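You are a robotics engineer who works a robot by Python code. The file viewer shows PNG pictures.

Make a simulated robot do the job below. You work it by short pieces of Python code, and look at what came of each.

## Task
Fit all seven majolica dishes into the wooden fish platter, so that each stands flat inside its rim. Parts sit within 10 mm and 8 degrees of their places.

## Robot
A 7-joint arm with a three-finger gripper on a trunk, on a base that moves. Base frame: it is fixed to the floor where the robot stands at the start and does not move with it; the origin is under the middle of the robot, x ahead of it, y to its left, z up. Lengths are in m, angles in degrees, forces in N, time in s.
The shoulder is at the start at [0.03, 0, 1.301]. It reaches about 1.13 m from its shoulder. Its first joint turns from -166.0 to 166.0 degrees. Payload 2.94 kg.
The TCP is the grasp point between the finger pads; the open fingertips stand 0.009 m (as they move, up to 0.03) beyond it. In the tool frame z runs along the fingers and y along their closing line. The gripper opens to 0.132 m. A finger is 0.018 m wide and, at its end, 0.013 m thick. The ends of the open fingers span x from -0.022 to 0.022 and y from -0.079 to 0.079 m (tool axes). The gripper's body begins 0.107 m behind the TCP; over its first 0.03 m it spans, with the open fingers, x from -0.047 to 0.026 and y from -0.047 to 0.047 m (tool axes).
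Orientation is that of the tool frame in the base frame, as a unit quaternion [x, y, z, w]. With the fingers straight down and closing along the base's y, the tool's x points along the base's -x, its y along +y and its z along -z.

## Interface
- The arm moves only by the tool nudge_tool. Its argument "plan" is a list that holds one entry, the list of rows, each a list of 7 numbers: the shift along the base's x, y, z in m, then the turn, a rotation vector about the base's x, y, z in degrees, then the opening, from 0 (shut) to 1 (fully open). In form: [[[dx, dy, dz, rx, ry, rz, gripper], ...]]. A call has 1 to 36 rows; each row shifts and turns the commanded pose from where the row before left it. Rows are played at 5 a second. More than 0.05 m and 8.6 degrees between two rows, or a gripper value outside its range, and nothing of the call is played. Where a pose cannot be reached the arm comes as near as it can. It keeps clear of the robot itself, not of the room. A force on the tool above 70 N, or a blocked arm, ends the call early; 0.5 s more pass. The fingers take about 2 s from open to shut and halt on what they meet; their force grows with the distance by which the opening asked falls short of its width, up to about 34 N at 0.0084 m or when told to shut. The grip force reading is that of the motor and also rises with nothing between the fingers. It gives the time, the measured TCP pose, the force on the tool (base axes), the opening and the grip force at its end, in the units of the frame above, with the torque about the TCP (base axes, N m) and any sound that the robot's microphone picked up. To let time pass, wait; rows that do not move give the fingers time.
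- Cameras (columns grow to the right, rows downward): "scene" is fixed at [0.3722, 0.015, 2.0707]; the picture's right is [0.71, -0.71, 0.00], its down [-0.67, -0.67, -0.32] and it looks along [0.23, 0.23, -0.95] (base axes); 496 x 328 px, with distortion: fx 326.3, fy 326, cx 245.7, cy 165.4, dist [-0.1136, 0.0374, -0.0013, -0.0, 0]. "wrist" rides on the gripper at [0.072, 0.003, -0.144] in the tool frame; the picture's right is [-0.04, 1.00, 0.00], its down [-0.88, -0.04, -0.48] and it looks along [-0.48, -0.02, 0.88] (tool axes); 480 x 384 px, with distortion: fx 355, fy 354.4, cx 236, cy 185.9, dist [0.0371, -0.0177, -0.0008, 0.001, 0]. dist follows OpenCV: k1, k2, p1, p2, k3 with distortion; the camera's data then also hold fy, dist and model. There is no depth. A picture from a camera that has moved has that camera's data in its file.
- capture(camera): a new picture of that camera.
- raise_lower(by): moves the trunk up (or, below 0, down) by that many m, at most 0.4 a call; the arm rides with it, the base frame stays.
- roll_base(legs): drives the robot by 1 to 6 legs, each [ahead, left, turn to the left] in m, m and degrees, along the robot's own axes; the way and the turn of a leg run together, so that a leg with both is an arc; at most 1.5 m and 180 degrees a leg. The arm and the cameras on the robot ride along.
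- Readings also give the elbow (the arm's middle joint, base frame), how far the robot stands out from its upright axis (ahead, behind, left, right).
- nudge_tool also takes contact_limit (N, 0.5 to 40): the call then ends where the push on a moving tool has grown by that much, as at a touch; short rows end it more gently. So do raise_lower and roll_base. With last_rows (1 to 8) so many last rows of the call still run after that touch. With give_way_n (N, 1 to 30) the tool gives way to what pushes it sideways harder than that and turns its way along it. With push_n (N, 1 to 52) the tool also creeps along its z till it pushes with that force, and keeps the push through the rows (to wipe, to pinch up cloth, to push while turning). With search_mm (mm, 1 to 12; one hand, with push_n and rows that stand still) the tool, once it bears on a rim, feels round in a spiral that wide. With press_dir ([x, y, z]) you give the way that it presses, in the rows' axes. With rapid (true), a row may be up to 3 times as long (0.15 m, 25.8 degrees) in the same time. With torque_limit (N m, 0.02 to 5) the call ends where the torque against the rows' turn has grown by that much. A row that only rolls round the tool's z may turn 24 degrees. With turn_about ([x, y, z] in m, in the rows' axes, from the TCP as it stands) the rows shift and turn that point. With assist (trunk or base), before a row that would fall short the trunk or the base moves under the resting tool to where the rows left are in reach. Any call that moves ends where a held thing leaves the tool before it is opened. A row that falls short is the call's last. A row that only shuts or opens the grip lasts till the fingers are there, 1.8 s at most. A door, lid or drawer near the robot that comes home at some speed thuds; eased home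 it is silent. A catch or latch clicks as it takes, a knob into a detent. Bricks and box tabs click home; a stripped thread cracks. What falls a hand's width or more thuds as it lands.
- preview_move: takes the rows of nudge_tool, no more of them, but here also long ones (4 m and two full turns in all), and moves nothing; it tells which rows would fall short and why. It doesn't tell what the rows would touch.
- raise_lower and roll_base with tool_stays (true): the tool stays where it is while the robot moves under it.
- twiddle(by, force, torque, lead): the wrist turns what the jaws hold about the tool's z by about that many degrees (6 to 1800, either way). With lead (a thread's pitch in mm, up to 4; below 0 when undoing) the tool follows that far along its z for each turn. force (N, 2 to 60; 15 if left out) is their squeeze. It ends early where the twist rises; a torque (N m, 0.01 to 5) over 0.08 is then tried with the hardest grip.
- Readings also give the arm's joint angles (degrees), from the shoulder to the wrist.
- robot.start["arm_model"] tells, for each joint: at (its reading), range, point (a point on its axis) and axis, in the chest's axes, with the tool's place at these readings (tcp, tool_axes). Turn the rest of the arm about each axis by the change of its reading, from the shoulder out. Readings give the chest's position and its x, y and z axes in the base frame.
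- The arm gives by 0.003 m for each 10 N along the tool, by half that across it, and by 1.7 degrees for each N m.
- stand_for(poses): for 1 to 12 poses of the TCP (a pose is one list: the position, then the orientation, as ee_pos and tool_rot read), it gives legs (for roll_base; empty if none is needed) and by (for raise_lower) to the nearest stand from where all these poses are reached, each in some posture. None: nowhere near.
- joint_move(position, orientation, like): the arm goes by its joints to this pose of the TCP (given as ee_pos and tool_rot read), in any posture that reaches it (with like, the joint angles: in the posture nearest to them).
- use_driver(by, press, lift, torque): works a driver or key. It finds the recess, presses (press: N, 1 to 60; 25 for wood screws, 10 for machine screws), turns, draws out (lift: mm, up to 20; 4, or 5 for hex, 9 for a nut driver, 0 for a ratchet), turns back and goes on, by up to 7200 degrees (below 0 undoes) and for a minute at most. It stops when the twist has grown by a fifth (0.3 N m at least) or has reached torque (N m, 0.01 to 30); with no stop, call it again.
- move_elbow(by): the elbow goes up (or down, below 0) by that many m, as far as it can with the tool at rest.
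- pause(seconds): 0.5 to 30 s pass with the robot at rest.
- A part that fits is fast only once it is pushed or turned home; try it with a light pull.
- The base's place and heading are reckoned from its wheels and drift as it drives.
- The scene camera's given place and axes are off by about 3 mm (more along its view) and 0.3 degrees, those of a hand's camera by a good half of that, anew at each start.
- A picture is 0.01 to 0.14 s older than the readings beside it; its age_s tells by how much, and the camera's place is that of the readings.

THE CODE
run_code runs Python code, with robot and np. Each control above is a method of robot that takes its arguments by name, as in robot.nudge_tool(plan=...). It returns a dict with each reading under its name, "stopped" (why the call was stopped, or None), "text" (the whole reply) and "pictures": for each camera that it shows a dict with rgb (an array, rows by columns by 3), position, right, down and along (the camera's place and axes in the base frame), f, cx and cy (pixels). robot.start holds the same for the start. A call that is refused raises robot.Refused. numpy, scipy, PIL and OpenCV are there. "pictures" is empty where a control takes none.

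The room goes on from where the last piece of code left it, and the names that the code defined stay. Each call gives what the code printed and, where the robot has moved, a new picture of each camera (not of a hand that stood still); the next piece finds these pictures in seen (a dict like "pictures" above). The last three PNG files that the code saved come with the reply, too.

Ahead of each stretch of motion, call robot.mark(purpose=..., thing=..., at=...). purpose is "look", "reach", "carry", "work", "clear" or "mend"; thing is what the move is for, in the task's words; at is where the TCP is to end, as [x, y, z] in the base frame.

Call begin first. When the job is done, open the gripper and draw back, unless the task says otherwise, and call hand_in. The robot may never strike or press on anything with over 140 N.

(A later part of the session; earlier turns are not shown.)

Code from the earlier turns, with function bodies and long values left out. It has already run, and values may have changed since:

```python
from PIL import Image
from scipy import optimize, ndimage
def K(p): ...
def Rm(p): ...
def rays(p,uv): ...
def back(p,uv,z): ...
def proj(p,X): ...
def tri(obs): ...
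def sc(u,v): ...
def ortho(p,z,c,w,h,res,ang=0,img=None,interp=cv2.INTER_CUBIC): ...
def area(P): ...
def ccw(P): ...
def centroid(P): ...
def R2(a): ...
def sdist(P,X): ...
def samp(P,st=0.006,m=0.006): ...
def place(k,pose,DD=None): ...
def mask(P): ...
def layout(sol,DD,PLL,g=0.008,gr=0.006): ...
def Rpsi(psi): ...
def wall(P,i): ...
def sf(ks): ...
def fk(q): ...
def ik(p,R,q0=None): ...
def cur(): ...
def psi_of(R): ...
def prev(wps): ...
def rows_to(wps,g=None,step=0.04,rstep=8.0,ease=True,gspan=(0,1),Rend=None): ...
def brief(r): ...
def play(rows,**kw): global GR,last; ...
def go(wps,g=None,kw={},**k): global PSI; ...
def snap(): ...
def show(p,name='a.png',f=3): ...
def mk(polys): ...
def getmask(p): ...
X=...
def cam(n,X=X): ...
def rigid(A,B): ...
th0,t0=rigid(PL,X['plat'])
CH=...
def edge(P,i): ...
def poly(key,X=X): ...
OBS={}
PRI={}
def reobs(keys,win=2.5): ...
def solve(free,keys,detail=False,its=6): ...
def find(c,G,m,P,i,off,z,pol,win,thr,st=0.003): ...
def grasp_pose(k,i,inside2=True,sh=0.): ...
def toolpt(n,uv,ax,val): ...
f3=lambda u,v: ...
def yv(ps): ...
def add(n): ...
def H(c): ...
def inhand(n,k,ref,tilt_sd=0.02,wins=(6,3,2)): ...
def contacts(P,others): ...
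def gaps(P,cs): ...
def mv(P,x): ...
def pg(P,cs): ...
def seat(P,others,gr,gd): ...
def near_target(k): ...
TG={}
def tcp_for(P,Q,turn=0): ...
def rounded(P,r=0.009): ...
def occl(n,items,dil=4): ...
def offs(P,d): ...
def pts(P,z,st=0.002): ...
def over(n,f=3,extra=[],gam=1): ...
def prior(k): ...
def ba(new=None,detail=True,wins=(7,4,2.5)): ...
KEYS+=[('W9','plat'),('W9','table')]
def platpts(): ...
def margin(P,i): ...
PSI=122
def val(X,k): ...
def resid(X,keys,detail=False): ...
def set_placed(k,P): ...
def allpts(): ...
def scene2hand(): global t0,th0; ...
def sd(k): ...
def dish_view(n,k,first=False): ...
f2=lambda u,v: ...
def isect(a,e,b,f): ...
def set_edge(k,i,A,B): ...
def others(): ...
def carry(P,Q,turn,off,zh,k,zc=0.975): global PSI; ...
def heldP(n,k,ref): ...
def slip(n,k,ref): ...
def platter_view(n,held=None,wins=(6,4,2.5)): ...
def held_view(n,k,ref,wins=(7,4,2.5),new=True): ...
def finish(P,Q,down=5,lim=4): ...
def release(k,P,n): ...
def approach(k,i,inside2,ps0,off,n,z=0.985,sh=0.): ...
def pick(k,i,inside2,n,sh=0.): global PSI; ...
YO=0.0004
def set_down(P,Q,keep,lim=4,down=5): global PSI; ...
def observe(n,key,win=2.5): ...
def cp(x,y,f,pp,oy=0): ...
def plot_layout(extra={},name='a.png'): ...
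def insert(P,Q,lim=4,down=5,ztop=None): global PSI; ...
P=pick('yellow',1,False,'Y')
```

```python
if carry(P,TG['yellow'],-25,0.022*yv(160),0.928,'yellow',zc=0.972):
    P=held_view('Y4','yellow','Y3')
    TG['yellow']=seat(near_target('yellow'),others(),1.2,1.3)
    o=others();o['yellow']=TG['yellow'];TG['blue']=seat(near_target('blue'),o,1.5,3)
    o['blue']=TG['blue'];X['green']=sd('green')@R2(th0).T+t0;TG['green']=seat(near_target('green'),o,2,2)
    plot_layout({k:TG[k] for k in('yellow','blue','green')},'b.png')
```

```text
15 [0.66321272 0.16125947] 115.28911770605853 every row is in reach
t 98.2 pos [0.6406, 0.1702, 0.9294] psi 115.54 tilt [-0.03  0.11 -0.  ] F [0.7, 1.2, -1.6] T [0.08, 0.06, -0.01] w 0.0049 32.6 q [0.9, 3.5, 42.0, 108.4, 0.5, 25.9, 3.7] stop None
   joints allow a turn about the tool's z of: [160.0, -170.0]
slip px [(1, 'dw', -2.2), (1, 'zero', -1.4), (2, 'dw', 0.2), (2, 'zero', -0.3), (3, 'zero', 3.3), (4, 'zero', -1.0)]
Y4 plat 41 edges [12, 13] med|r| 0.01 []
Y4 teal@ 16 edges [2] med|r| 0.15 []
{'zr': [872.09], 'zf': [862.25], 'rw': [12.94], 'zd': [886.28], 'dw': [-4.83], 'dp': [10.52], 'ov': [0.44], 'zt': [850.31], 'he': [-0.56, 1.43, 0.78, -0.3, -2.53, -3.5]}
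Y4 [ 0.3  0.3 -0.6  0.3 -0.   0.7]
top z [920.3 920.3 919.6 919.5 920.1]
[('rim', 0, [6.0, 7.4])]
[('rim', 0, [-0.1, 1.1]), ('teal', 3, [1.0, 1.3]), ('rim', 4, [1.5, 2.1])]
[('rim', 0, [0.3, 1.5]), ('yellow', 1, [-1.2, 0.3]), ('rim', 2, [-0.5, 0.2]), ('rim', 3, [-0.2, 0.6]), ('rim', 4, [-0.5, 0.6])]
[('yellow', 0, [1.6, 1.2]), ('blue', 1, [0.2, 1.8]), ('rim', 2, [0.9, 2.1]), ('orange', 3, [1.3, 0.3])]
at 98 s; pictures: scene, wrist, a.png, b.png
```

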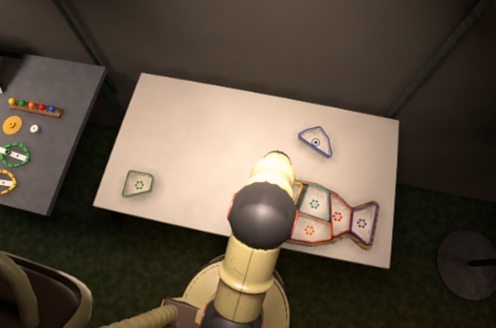

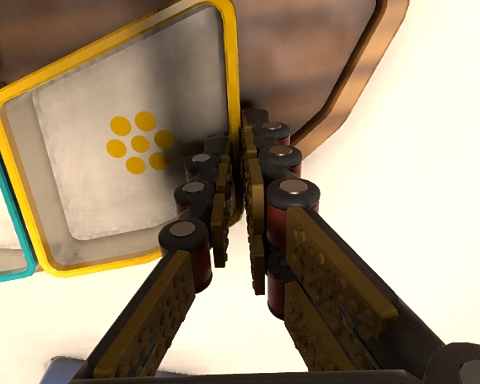

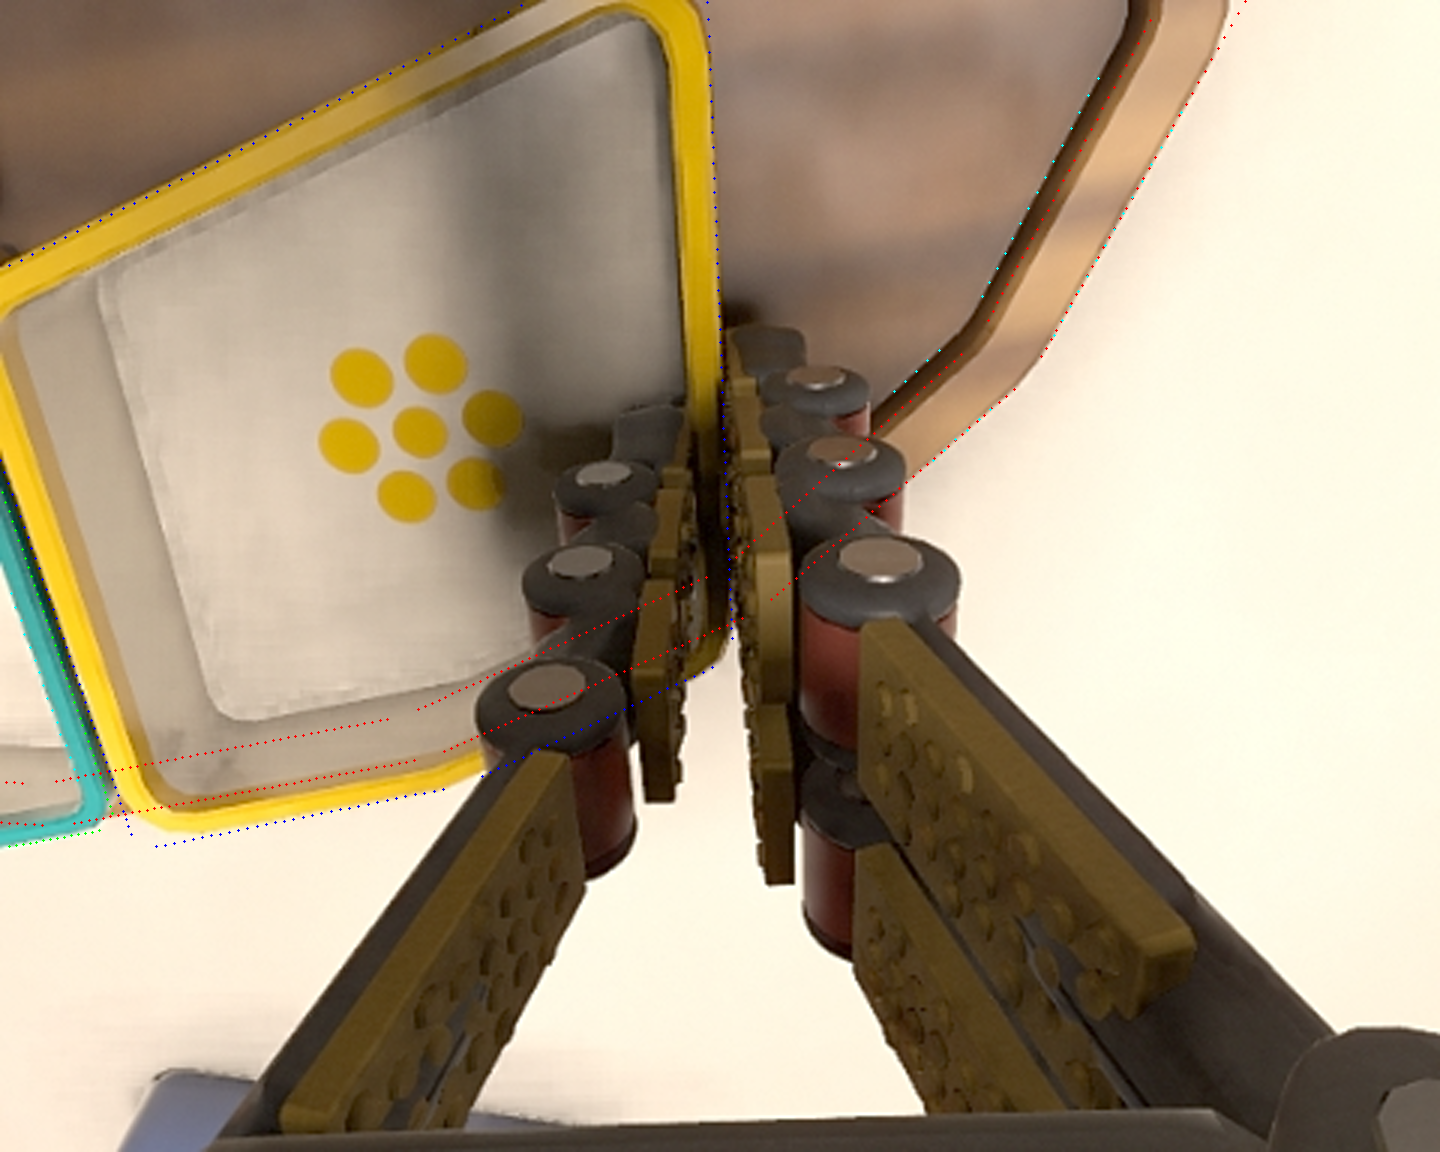

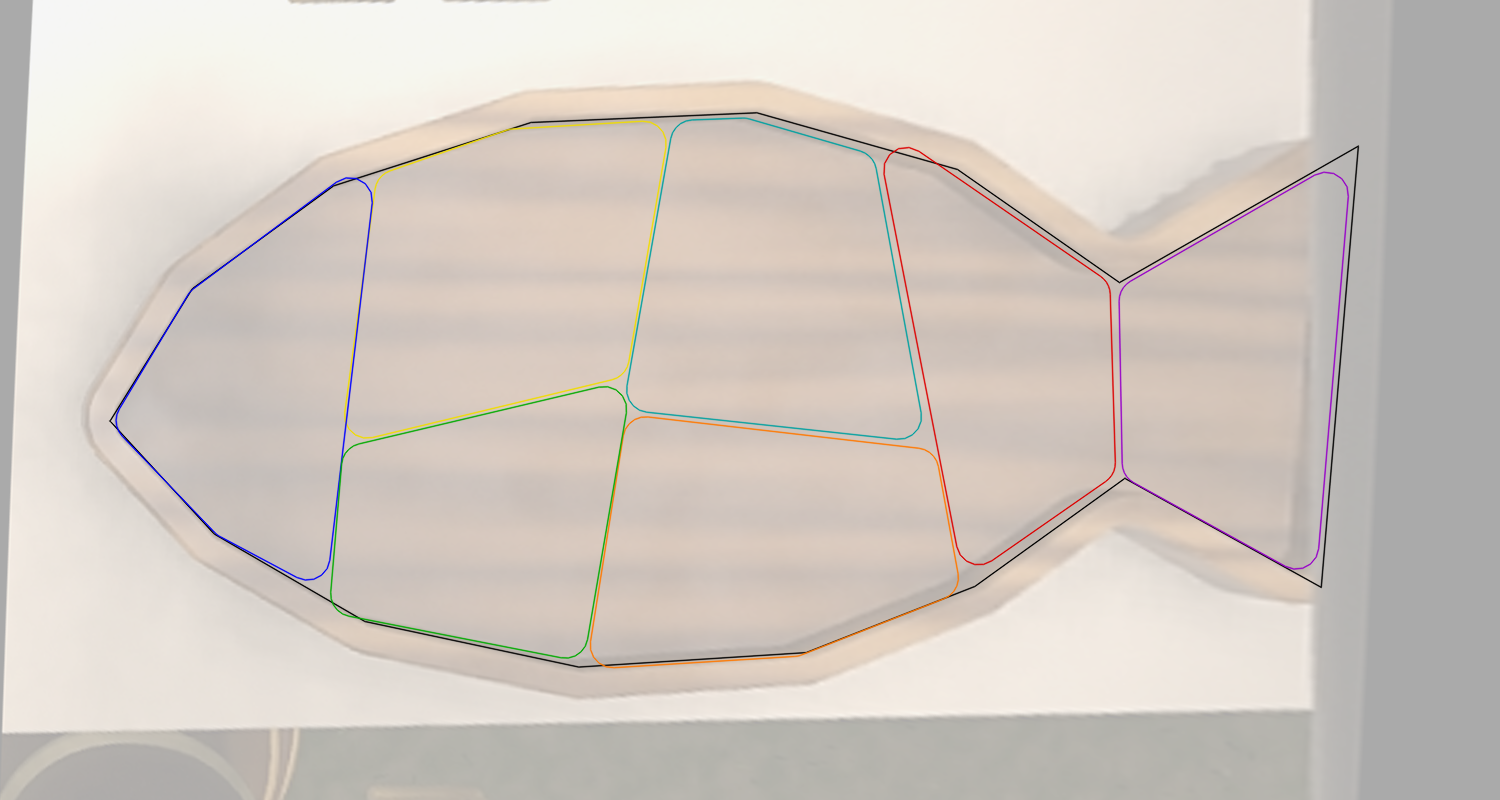

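```python
Q1=seat(near_target('yellow'),others(),2.5,4)
cs=contacts(Q1,others());tg={0:1.5,3:-5.2,4:1.0}
o=optimize.least_squares(lambda x:((gaps(mv(Q1,x),cs)-np.array([[tg[c[1]]]*2 for c in cs]))*np.array([[0.3 if c[1]==0 else 1] for c in cs])).ravel(),np.zeros(3));Q2=mv(Q1,o.x);pg(Q2,cs)
g1,p1=tcp_for(P,Q1);g2,p2=tcp_for(P,Q2);p,R=cur();print(g1,p1,g2,p2)
dz=val(X,'zd+dp')+0.003-P[:,2].mean()
rows=[[*((g1-p[:2])/5).tolist(),dz/5,0,0,(p2-psi_of(R))/5,0]]*5+[[*((g2-g1)/6).tolist(),0,0,0,0,0]]*6
robot.mark(purpose="carry",thing="yellow majolica dish",at=[*g2.tolist(),0.905])
play(rows,contact_limit=7);PSI=p2
add('Y5');P=heldP('Y5','yellow','Y3');print(P[:,2]);pg(P[:,:2],cs)
Image.fromarray(over('Y5',3,allpts()+[(pts(P,P[:,2].mean()),(0,0,255))],0.7)).save('a.png')
```

```text
[('rim', 0, [0.8, 2.2]), ('teal', 3, [3.4, 4.1]), ('rim', 4, [3.0, 3.9])]
[('rim', 0, [0.8, 1.8]), ('teal', 3, [-5.1, -5.3]), ('rim', 4, [0.8, 1.2])]
[0.65863903 0.16215197] 115.52372442701807 [0.66696567 0.15619418] 114.88227186479797
t 100.8 pos [0.668, 0.1556, 0.9092] psi 115.07 tilt [ 0.47 -0.01 -0.  ] F [0.1, 0.9, -2.2] T [0.16, 0.07, -0.06] w 0.0049 32.6 q [4.0, 7.1, 42.6, 105.4, -0.9, 24.6, 2.4] stop None
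   joints allow a turn about the tool's z of: [170.0, -170.0]
[0.90087599 0.90032365 0.89939185 0.90049078 0.90140735]
[('rim', 0, [2.1, 3.0]), ('teal', 3, [-5.7, -5.9]), ('rim', 4, [2.0, 2.4])]
at 101 s; pictures: scene, wrist, a.png
```

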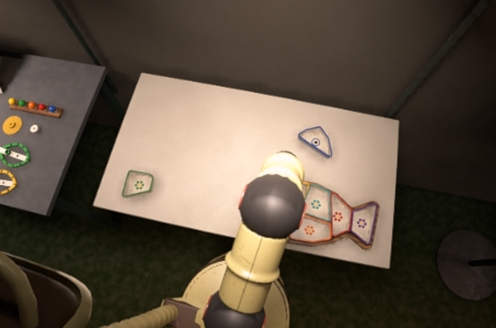

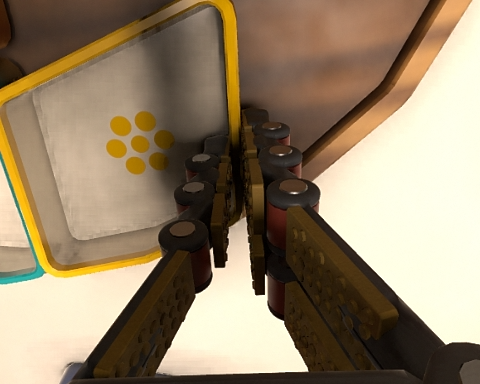

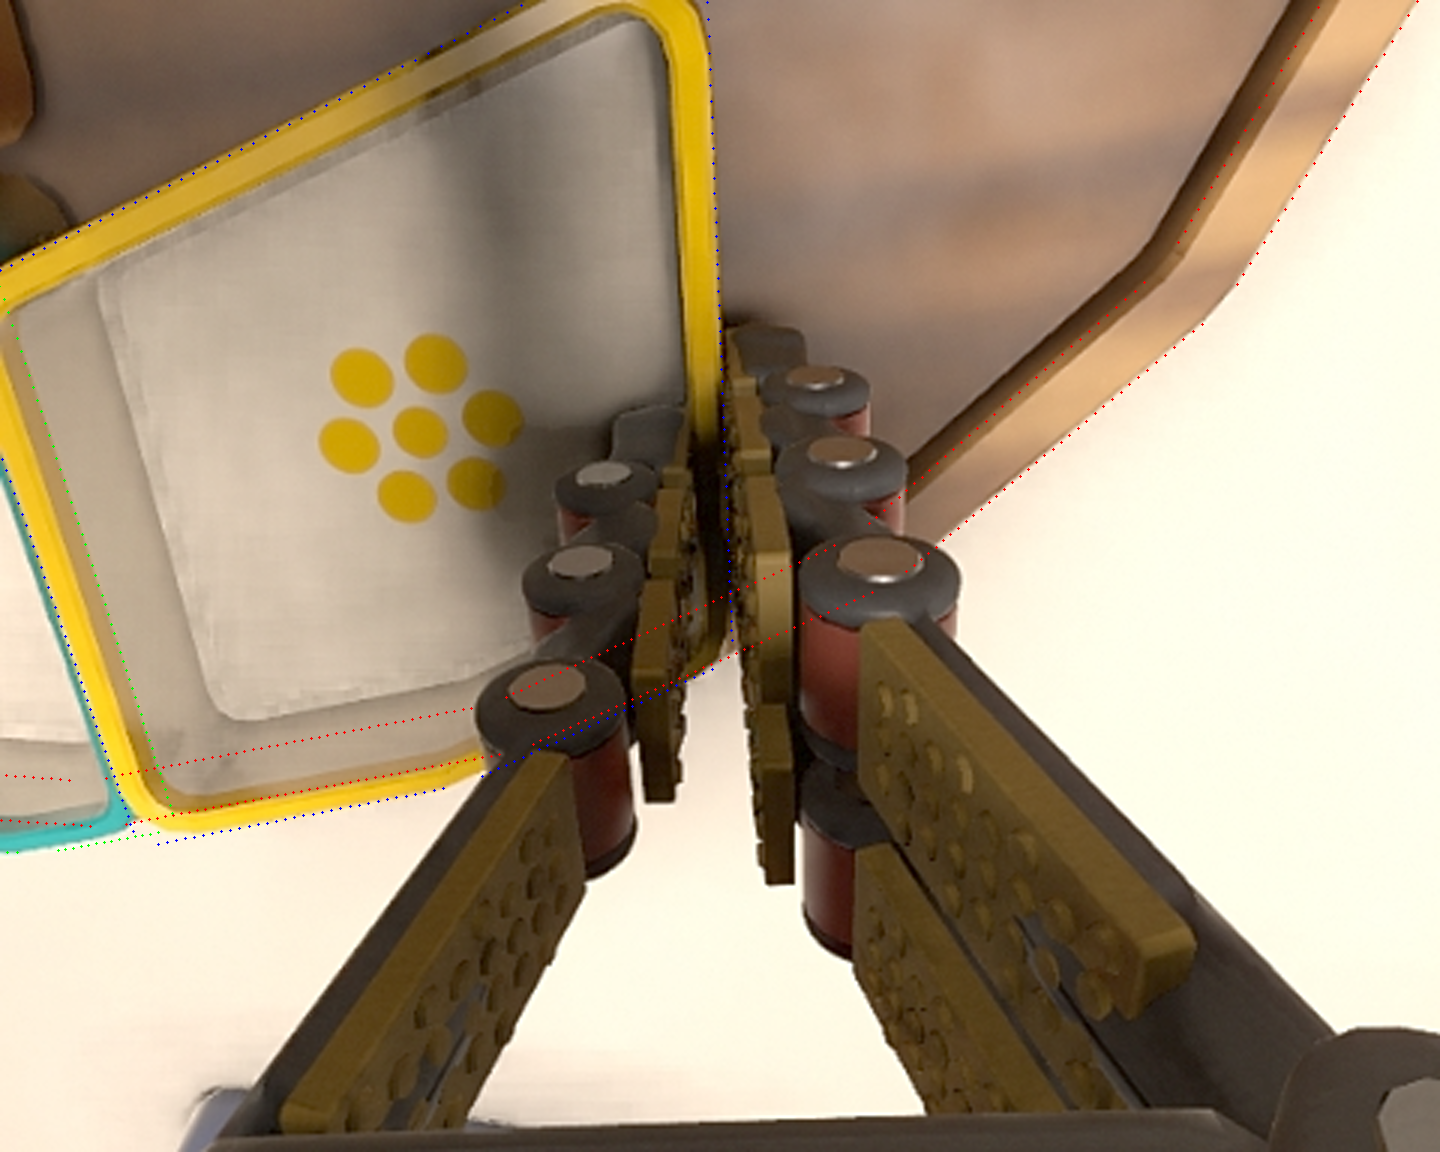

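```python
def moved(k,d):
    global KEYS
    KEYS=[q for q in KEYS if q[1]!=k+'@']
    for q in [q for q in OBS if q[1]==k+'@']: del OBS[q]
    X['T'+k+'@']=X['T'+k+'@']+np.r_[0,d];PRI['T'+k+'@']=(X['T'+k+'@'].copy(),np.array([.01,.001,.001]))
moved('teal',0.0053*yv(-67));moved('red',0.002*yv(-55))
play([[*(0.001*yv(35)).tolist(),-0.0015,0,0,0,0]]+[[0,0,-0.0015,0,0,0,0]]*5,contact_limit=4)
P=held_view('Y6','yellow','Y3')
```

```text
t 102.3 pos [0.6702, 0.1571, 0.9043] psi 115.07 tilt [ 0.5  -0.12 -0.  ] F [-0.7, 1.2, -1.1] T [0.09, -0.02, 0.01] w 0.0049 32.0 q [4.0, 7.7, 42.8, 105.0, -1.0, 24.1, 2.4] stop stopped in row 5: the force on the tool changed by as much as was asked; the commanded pose now lies on the row's line, as far along as the tool got
   joints allow a turn about the tool's z of: [170.0, -170.0]
   stopped in row 5: the force on the tool changed by as much as was asked; the commanded pose now lies on the row's line, as far along as the tool got
slip px [(1, 'dw', -2.4), (1, 'zero', -1.4), (2, 'dw', 0.2), (2, 'zero', -0.3), (3, 'zero', -1.9), (4, 'zero', -1.1)]
Y6 plat 56 edges [12, 13] med|r| 0.08 []
Y6 teal@ 15 edges [2] med|r| 0.09 []
{'zr': [872.1], 'zf': [862.23], 'rw': [12.92], 'zd': [885.99], 'dw': [-4.81], 'dp': [10.51], 'ov': [0.44], 'zt': [850.19], 'he': [-0.49, 1.49, 0.81, -0.33, -2.27, -3.12]}
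Y6 [ 0.5  0.8 -0.   0.6 -0.5  1.3]
top z [895.3 894.7 894.1 895.5 896.1]
[('rim', 0, [-0.4, 0.5]), ('teal', 3, [-0.7, -0.6]), ('rim', 4, [-1.1, -0.5])]
at 102 s; pictures: scene, wrist, a.png
```

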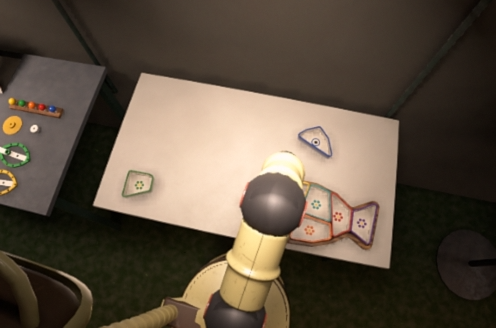

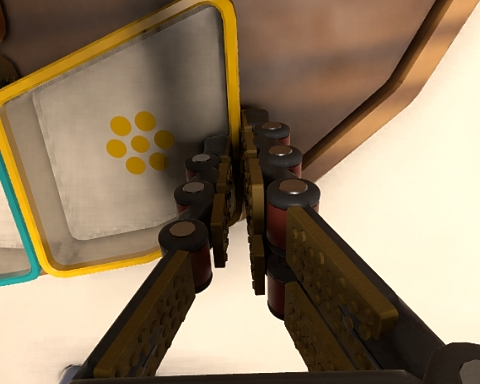

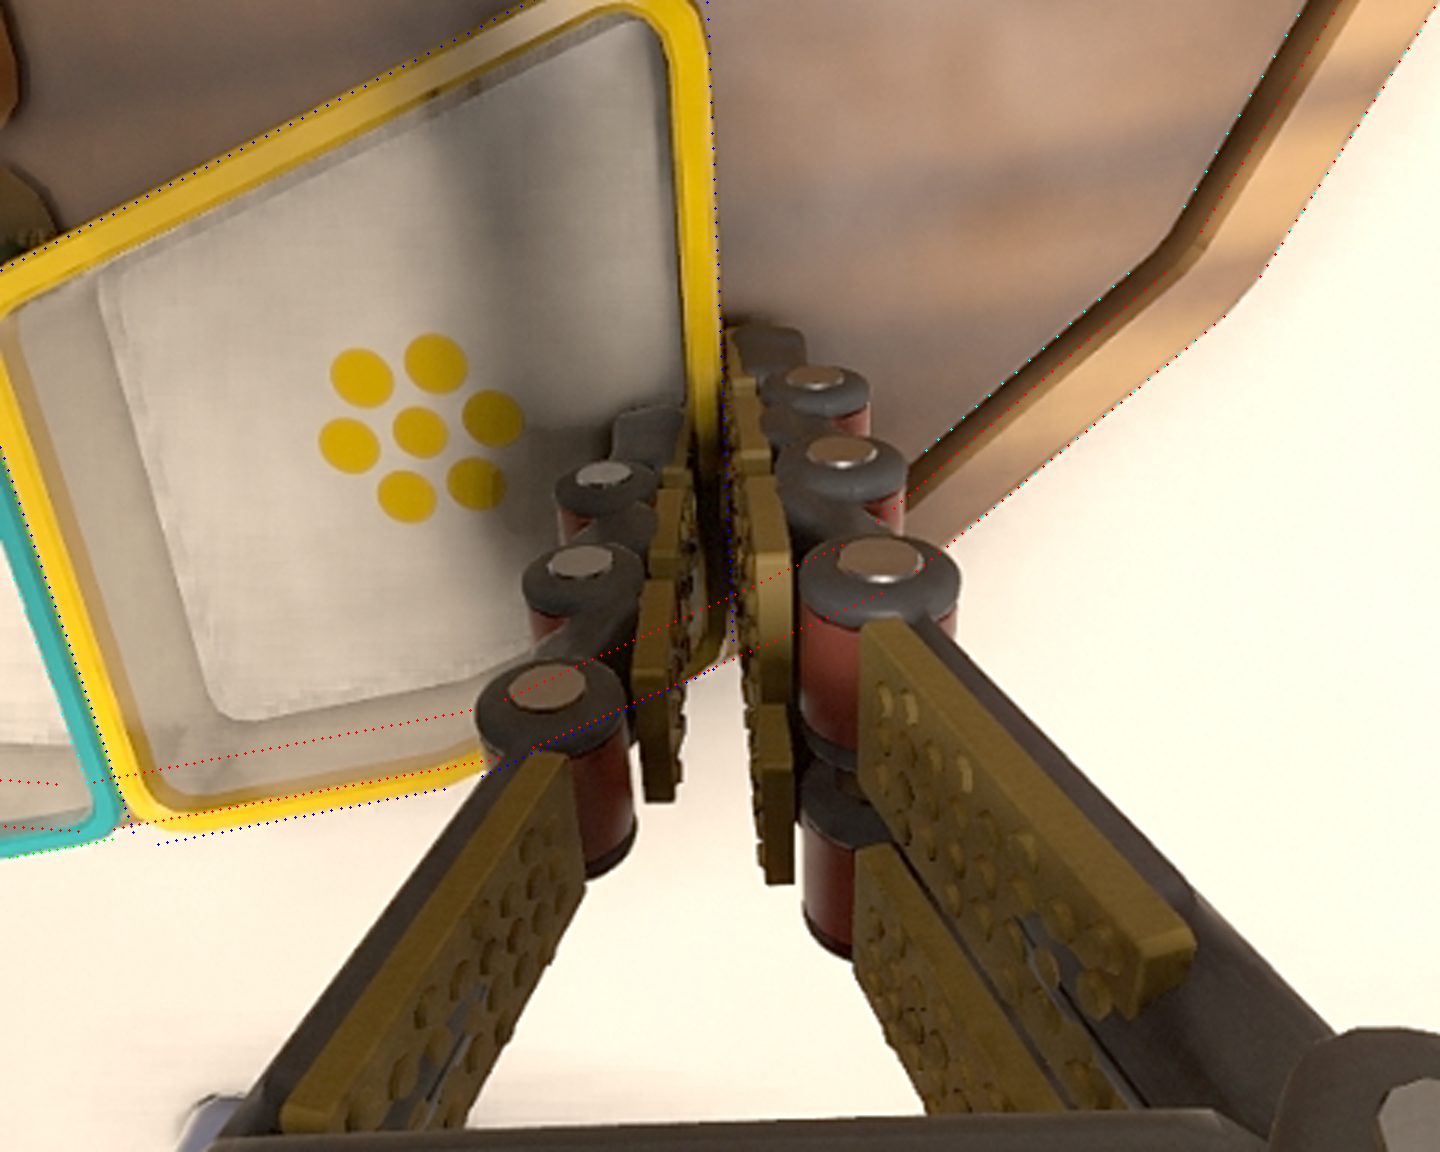

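```python
release('yellow',P,'Y7')
approach('green',2,False,34,(0.005,0.045),'G1',z=1.0)
```

```text
t 104.0 pos [0.6695, 0.1552, 0.9041] psi 114.49 tilt [0.11 0.02 0.  ] F [-0.5, 0.3, -0.5] T [0.02, -0.01, 0.02] w 0.0326 0.0 q [4.4, 7.8, 42.8, 105.0, -0.1, 24.1, 1.6] stop None
   mean force: [0.12, 0.14, -0.05]
   joints allow a turn about the tool's z of: [170.0, -170.0]
Y7 plat 46 edges [11, 12, 13] med|r| 0.1 []
Y7 teal@ 16 edges [2] med|r| 0.06 []
Y7 yellow@ 69 edges [1, 2, 3] med|r| 0.13 [(1, 'zero', -1.6)]
{'zr': [871.96], 'zf': [862.1], 'rw': [12.94], 'zd': [885.87], 'dw': [-4.83], 'dp': [10.38], 'ov': [0.46], 'zt': [850.04], 'he': [-0.57, 1.49, 0.8, -0.45, -2.41, -3.09]}
Y7 [-0.2  0.6  1.  -0.4 -0.6  0.9]
purple [('rim', 0, [2.1, 2.0]), ('rim', 1, [1.6, 1.9]), ('red', 2, [1.1, 0.5]), ('rim', 3, [0.1, 0.3])]
red [('purple', 0, [0.5, 1.2]), ('rim', 1, [0.8, 1.3]), ('orange', 2, [2.9, 3.5]), ('teal', 2, [-2.0, -0.5]), ('rim', 3, [2.4, 1.7])]
orange [('rim', 0, [-0.3, -0.2]), ('red', 1, [3.6, 3.1]), ('teal', 2, [1.9, 1.7]), ('rim', 4, [-1.4, -1.4])]
teal [('rim', 0, [2.7, 2.3]), ('rim', 1, [3.3, 3.1]), ('yellow', 2, [1.1, 0.6]), ('orange', 3, [1.7, 1.9]), ('red', 4, [-0.7, -2.0])]
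yellow [('rim', 0, [-1.5, -0.3]), ('teal', 3, [0.6, 1.1]), ('rim', 4, [-2.4, -1.7])]
[0.34318173 0.56738065] 35.168087360044446 [0.37708781 0.59738695]
t 107.8 pos [0.3763, 0.596, 0.9988] psi 35.59 tilt [ 0.1  -0.31 -0.  ] F [0.5, 0.1, -0.2] T [-0.01, -0.06, -0.01] w 0.0326 0.2 q [-50.2, 25.1, 27.7, 77.7, -0.1, 49.5, 135.2] stop None
   joints allow a turn about the tool's z of: [30.0, -300.0]
moved [[0.5, 2.0], [-0.9, 4.1], [0.1, 1.5], [1.1, 2.5]]
G1 green 79 edges [0, 1, 2, 3] med|r| 0.1 []
G1 table 24 edges [3] med|r| 0.08 []
{'zr': [871.89], 'zf': [862.04], 'rw': [12.95], 'zd': [885.82], 'dw': [-4.81], 'dp': [10.35], 'ov': [0.46], 'zt': [849.97], 'he': [-0.55, 1.47, 0.8, -0.5, -2.26, -3.3]}
G1 [-0.2 -0.2  0.3 -0.3  0.4  0. ]
at 108 s; pictures: scene, wrist, a.png, G1.png
```

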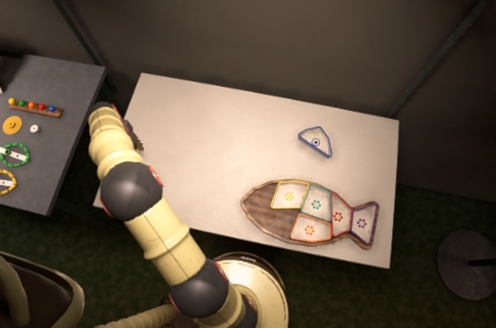

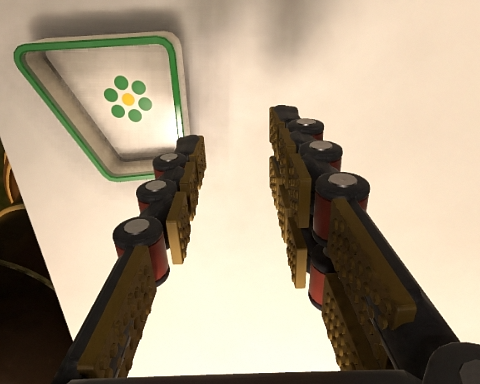

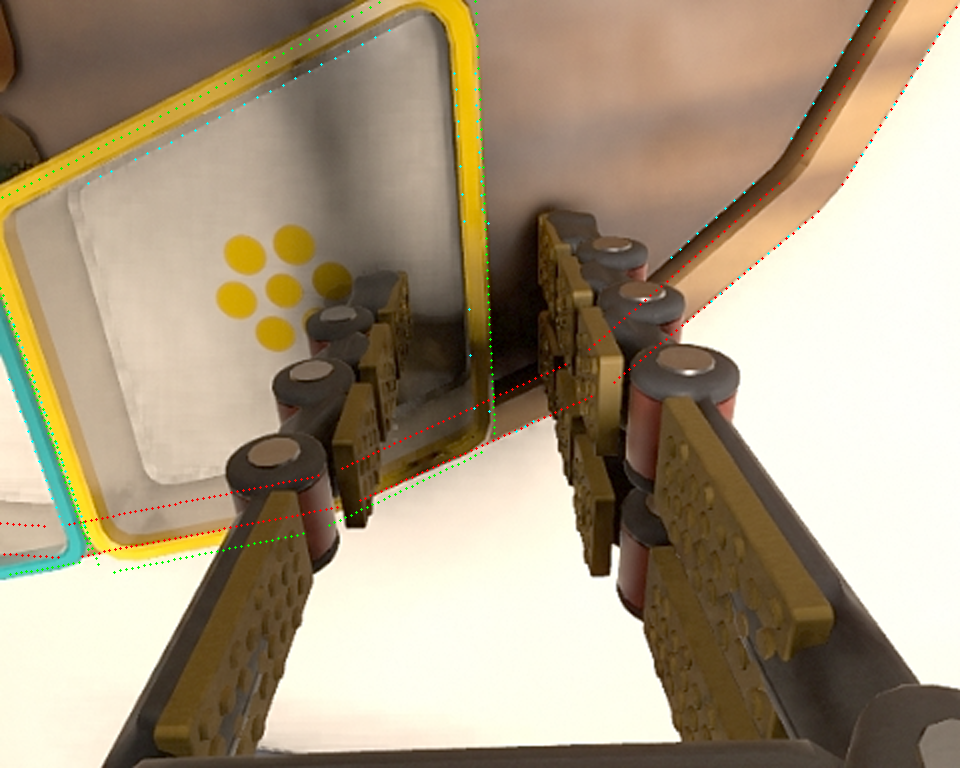

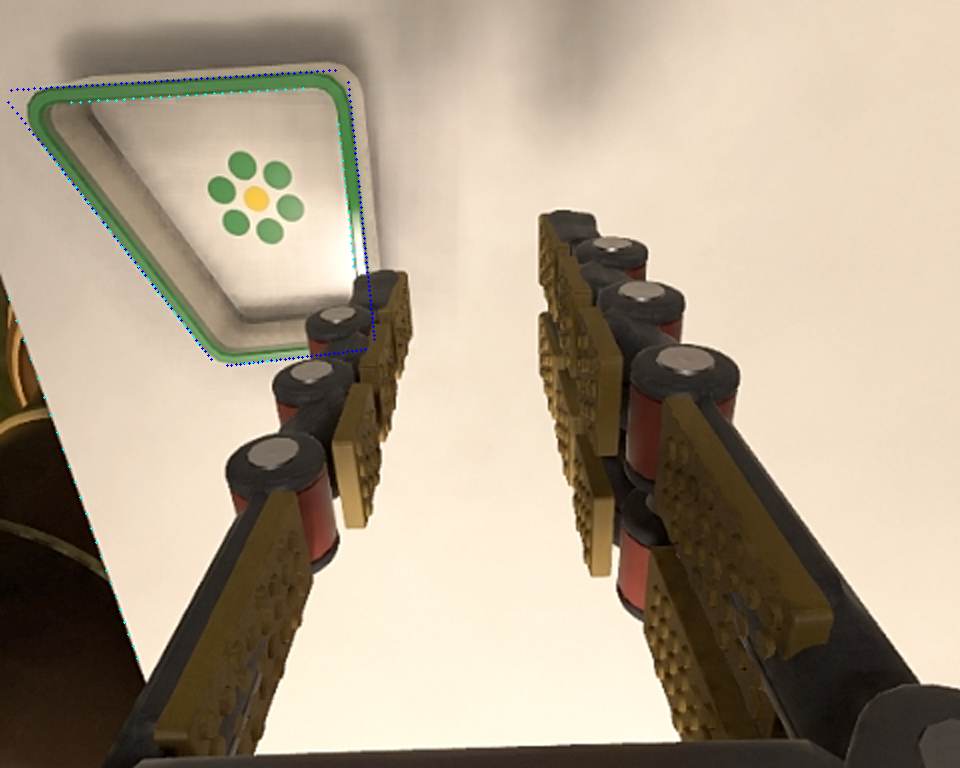

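```python
X['Tyellow@']=PRI['Tyellow@'][0].copy();moved('yellow',np.zeros(2))
def pick(k,i,inside2,n,sh=0.,z=0.8945):
    global PSI
    g,ps=grasp_pose(k,i,inside2,sh);ps+=360*round((PSI-ps)/360);g=g-YO*yv(ps)
    go([(*g,0.938,ps),(*g,z,ps)],step=0.02)
    add(n+'2');dish_view(n+'2',k);g2,ps2=grasp_pose(k,i,inside2,sh)
    e=(g2-cur()[0][:2])@yv(ps)-YO;da=(ps2-psi_of(cur()[1])+180)%360-180;print('off',round(e*1000,1),round(da,2))
    if abs(e)>0.004 or abs(da)>2.5: return None
    play([[0,0,0,0,0,0,0.0]])
    add(n+'3');inhand(n+'3',k,n+'3');KEYS.append(('h'+n+'3',k));ba(['h'+n+'3'],wins=(3,2.5))
    Image.fromarray(over('h'+n+'3',2,[(pts(X[k],X['zd'][0]),(255,0,255))],0.8)).save('a.png')
    P=heldP(n+'3',k,n+'3');print(((P[:,:2]-X[k])*1000).round(1).tolist());return P
P=pick('green',2,False,'G',z=0.897)
TG['green']=seat(near_target('green'),others(),1.5,1.5)
plot_layout({'green':TG['green']},'b.png')
```

```text
t 109.9 pos [0.3411, 0.5686, 0.8978] psi 34.31 tilt [ 0.15 -0.21 -0.  ] F [0.7, -0.1, 0.2] T [0.01, -0.02, 0.0] w 0.0326 0.0 q [-53.0, 27.9, 33.5, 80.6, -0.1, 37.8, 139.2] stop None
   joints allow a turn about the tool's z of: [30.0, -310.0]
G2 green 102 edges [0, 1, 2, 3] med|r| 0.11 []
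G2 table 12 edges [3] med|r| 0.1 []
{'zr': [872.09], 'zf': [862.23], 'rw': [12.92], 'zd': [885.97], 'dw': [-4.84], 'dp': [10.49], 'ov': [0.45], 'zt': [850.17], 'he': [-0.47, 1.51, 0.82, -0.38, -2.2, -3.18]}
G2 [ 0.5  0.3 -0.2 -0.2 -0.1 -0.1]
off 1.6 0.2
t 111.1 pos [0.343, 0.5687, 0.8973] psi 34.46 tilt [0.26 0.25 0.  ] F [-0.3, 0.2, -1.1] T [0.08, 0.02, -0.05] w 0.0048 32.3 q [-52.7, 27.8, 33.6, 80.8, 0.6, 37.5, 138.5] stop None
   mean force: [0.0, -0.12, 0.08]
   joints allow a turn about the tool's z of: [30.0, -310.0]
hG3 green 68 edges [0, 2, 3] med|r| 0.1 []
top z [886.2 886.3 886.6 886.6] tilt [-0.17 -0.16] j [ 0.4 -0.1 -0.7 -2.9  3.  -0.1]
hG3 green 66 edges [0, 2, 3] med|r| 0.1 []
{'zr': [872.07], 'zf': [862.21], 'rw': [12.92], 'zd': [885.98], 'dw': [-4.83], 'dp': [10.5], 'ov': [0.44], 'zt': [850.14], 'he': [-0.46, 1.51, 0.82, -0.4, -2.21, -3.19]}
hG3 [ 0.1 -0.2 -0.5 -1.8  1.7  0.3]
[[0.1, 0.5], [0.1, 0.5], [0.1, 0.5], [0.1, 0.5]]
[('yellow', 0, [1.6, 2.4]), ('rim', 2, [1.8, 2.2]), ('orange', 3, [2.3, 1.2])]
at 111 s; pictures: scene, wrist, G2.png, a.png, b.png
```

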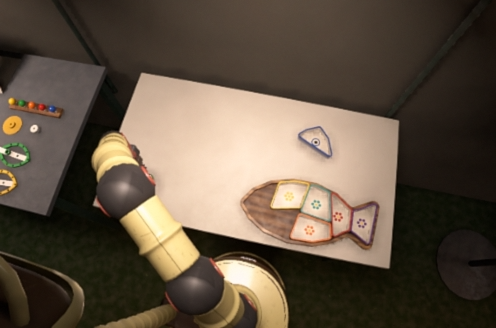

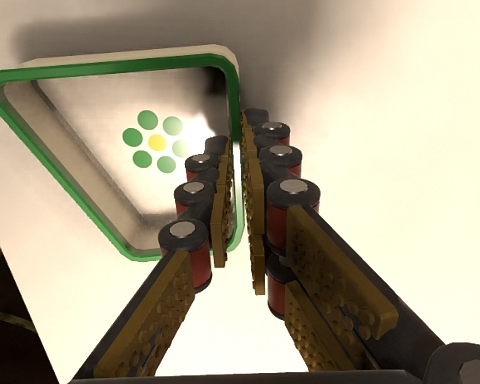

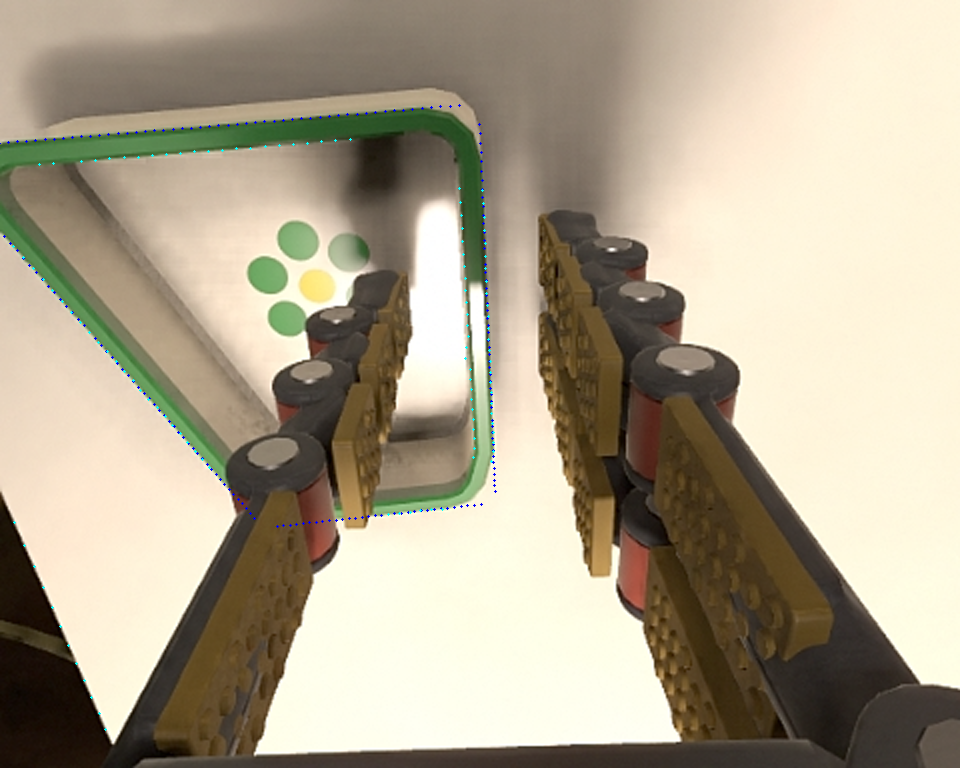

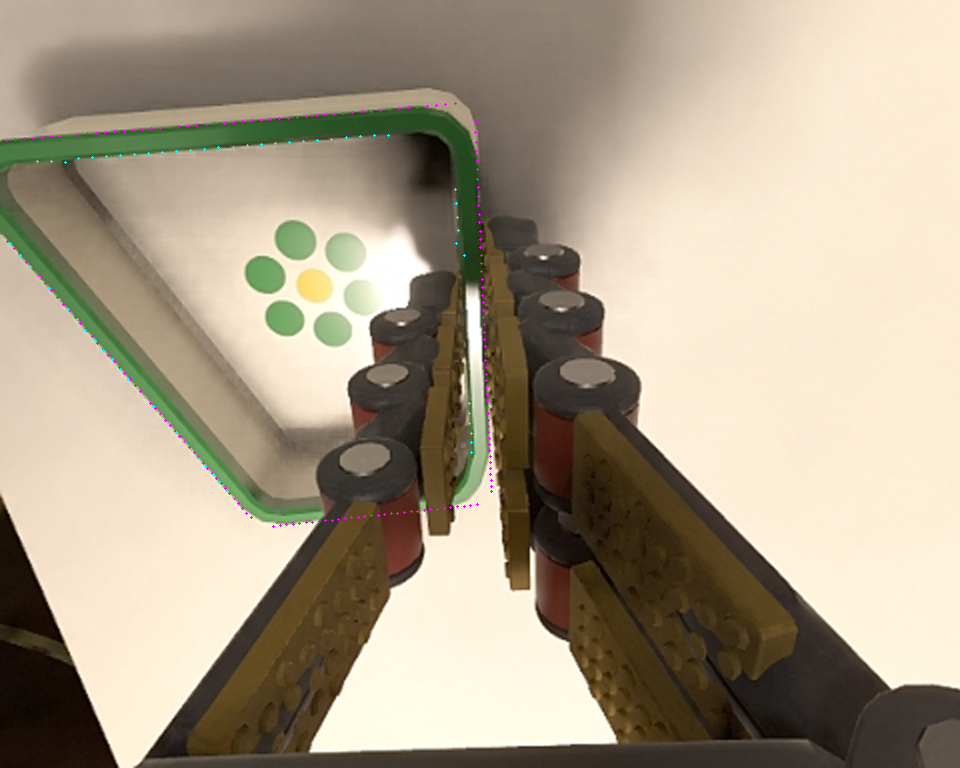

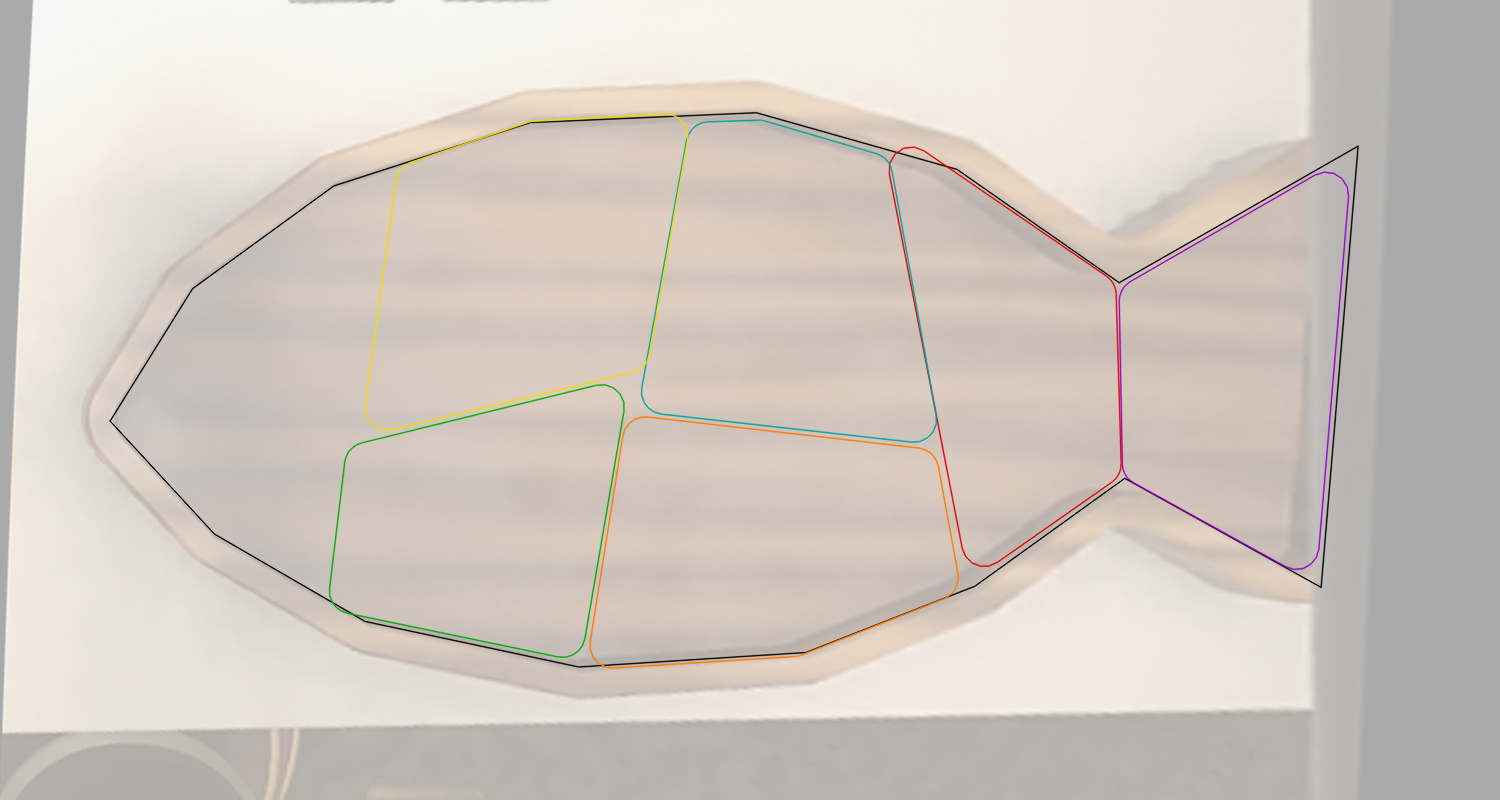

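```python
CH['yellow']=[-0.35,-0.35,1]
if carry(P,TG['green'],166,0.015*yv(168),0.93,'green',zc=0.975):
    P=held_view('G4','green','G3',wins=(4,2.5))
    TG['green']=seat(near_target('green'),others(),1.5,1.5)
```

```text
25 [0.55563971 0.05107362] 201.1156803286203 every row is in reach
t 116.5 pos [0.544, 0.0538, 0.9307] psi -159.06 tilt [-0.61 -0.28  0.  ] F [0.2, -0.6, -2.3] T [-0.01, 0.06, -0.02] w 0.0048 32.9 q [11.7, -11.5, 47.1, 126.2, 1.1, 18.7, -93.1] stop None
   joints allow a turn about the tool's z of: [260.0, -80.0]
slip px [(0, 'zero', 0.3), (2, 'dw', -0.1), (3, 'dw', -0.1)]
G4 plat 49 edges [12, 13] med|r| 0.09 []
G4 table 6 edges [3] med|r| 0.38 []
G4 orange@ 23 edges [3] med|r| 0.29 []
G4 yellow@ 16 edges [1] med|r| 0.16 []
{'zr': [872.07], 'zf': [862.2], 'rw': [12.91], 'zd': [886.24], 'dw': [-4.87], 'dp': [10.53], 'ov': [0.43], 'zt': [850.27], 'he': [-0.47, 1.54, 0.85, -0.43, -2.38, -3.03]}
G4 [-0.2  0.7  0.7  1.1 -0.   1. ]
top z [917.5 919.3 920.2 919.1]
[('yellow', 0, [5.0, 5.6]), ('rim', 2, [-6.0, -5.6])]
[('yellow', 0, [2.2, 2.5]), ('rim', 2, [2.3, 2.3]), ('orange', 3, [1.9, 1.8])]
at 116 s; pictures: scene, wrist, a.png
```

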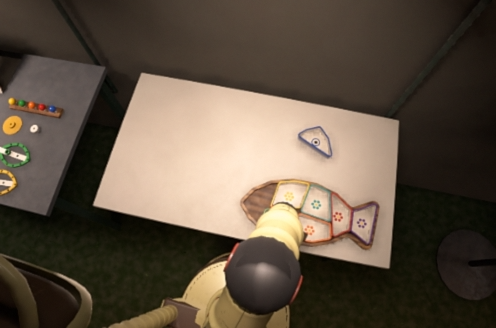

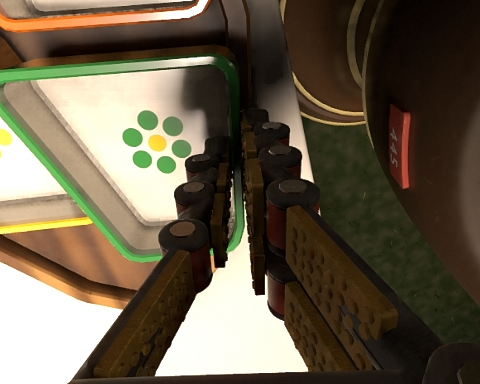

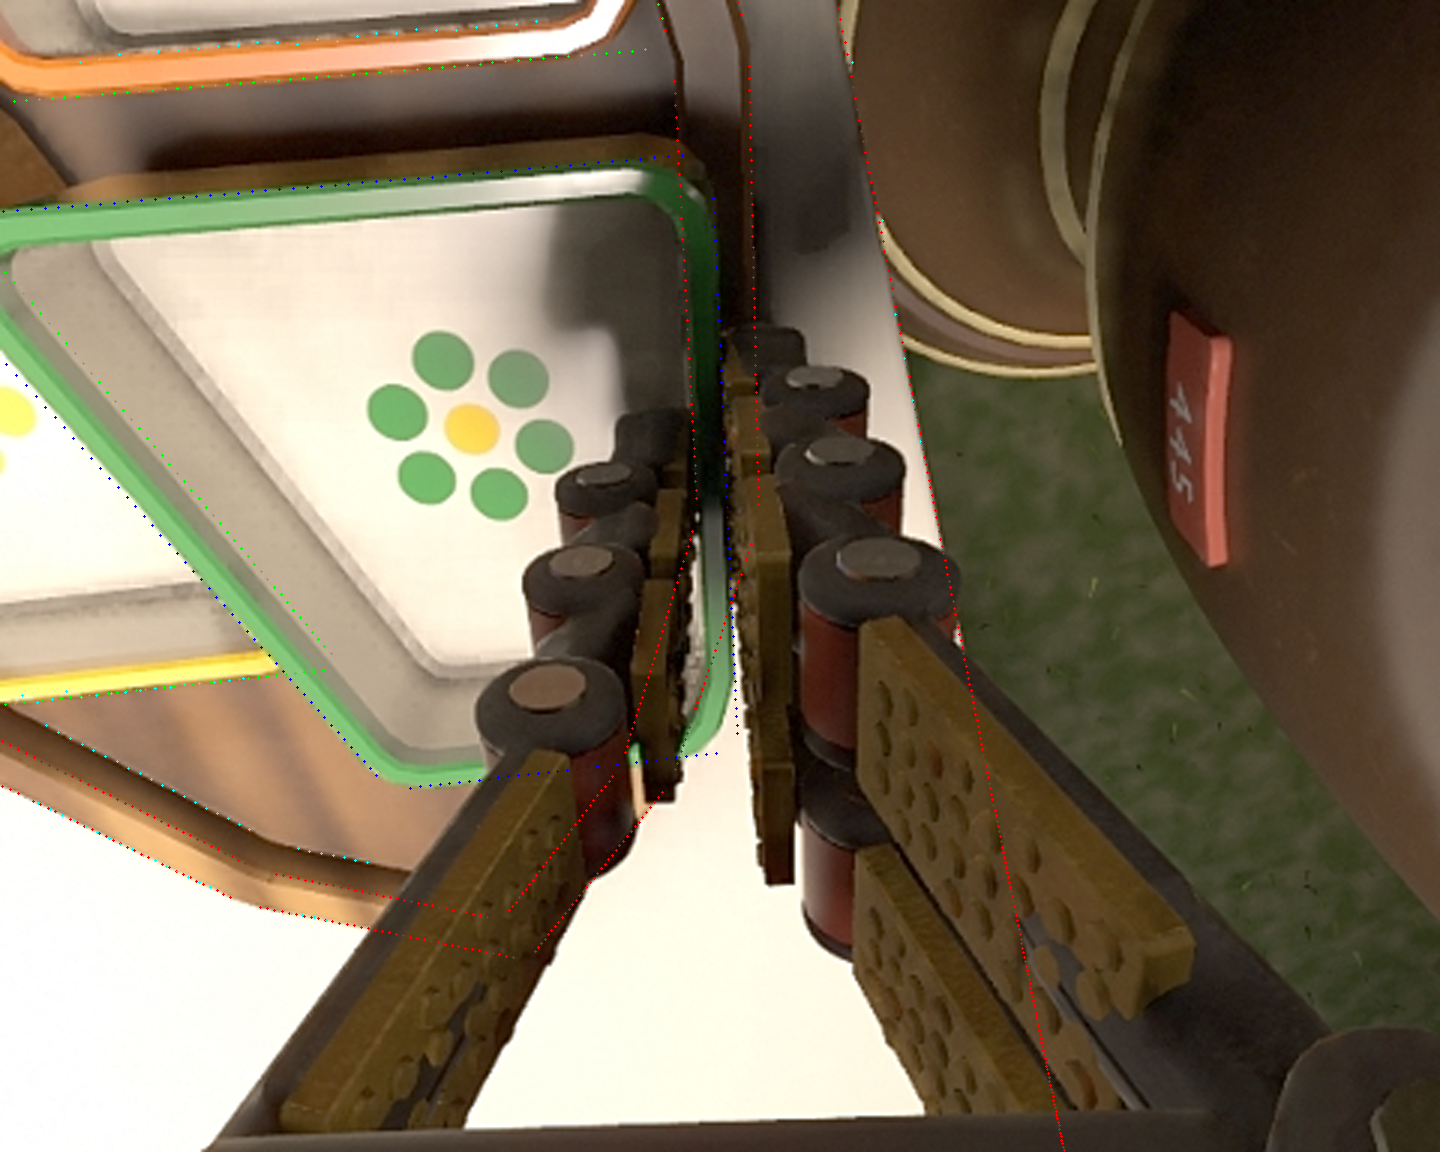

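```python
Q1=TG['green'];cs=contacts(Q1,others());tg={0:3.0,2:3.0,3:-3.8}
o=optimize.least_squares(lambda x:(gaps(mv(Q1,x),cs)-np.array([[tg[c[1]]]*2 for c in cs])).ravel(),np.zeros(3));Q2=mv(Q1,o.x);pg(Q2,cs)
oo=others();oo['green']=Q2;seat(near_target('blue'),oo,2,2)
g1,p1=tcp_for(P,Q1);g2,p2=tcp_for(P,Q2);p,R=cur()
rv=np.degrees((Rpsi(p2)*R.inv()).as_rotvec());print(g1,g2,rv)
rows=[[*((g1-p[:2])/3).tolist(),-0.0005,*(rv/3).tolist(),0]]*3+[[*((g2-g1)/4).tolist(),0,0,0,0,0]]*4
robot.mark(purpose="carry",thing="green majolica dish",at=[*g2.tolist(),0.908])
play(rows,contact_limit=7);PSI=p2
moved('orange',0.0035*yv(-38))
P=held_view('G5','green','G3',wins=(4,2.5))
```

```text
[('yellow', 0, [3.5, 3.7]), ('rim', 2, [3.5, 3.5]), ('orange', 3, [-3.5, -3.6])]
[('rim', 0, [1.9, 2.9]), ('yellow', 1, [1.5, 2.6]), ('green', 1, [3.8, 3.9]), ('rim', 2, [2.1, 2.4]), ('rim', 3, [3.0, 3.6]), ('rim', 4, [2.2, 2.9])]
[0.55506014 0.04751772] [0.55811861 0.0429286 ] [-0.04322089 -0.66661601 -0.28256377]
t 118.2 pos [0.5558, 0.0449, 0.9294] psi -159.22 tilt [0.13 0.19 0.  ] F [-1.1, 3.1, -1.2] T [0.07, 0.05, 0.19] w 0.0048 32.9 q [14.1, -10.9, 47.1, 125.4, 0.1, 18.1, -94.3] stop None
   joints allow a turn about the tool's z of: [260.0, -80.0]
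slip px [(0, 'zero', 0.2), (2, 'dw', -0.0), (3, 'dw', -0.3)]
G5 plat 62 edges [0, 2, 12, 14] med|r| 0.08 [(2, 'ov', 0.8)]
G5 table 8 edges [3] med|r| 0.19 []
G5 orange@ 24 edges [3] med|r| 0.21 []
G5 yellow@ 20 edges [1] med|r| 0.18 []
{'zr': [872.01], 'zf': [862.08], 'rw': [12.89], 'zd': [886.05], 'dw': [-4.87], 'dp': [10.29], 'ov': [0.48], 'zt': [850.21], 'he': [-0.64, 1.55, 0.86, -0.52, -2.18, -3.03]}
G5 [ 1.5  1.1  0.4  1.  -0.9  0.1]
top z [916.6 917.1 917.3 917. ]
[('yellow', 0, [5.2, 5.2]), ('rim', 2, [1.5, 1.5]), ('orange', 3, [-0.3, 0.0])]
at 118 s; pictures: scene, wrist, a.png
```

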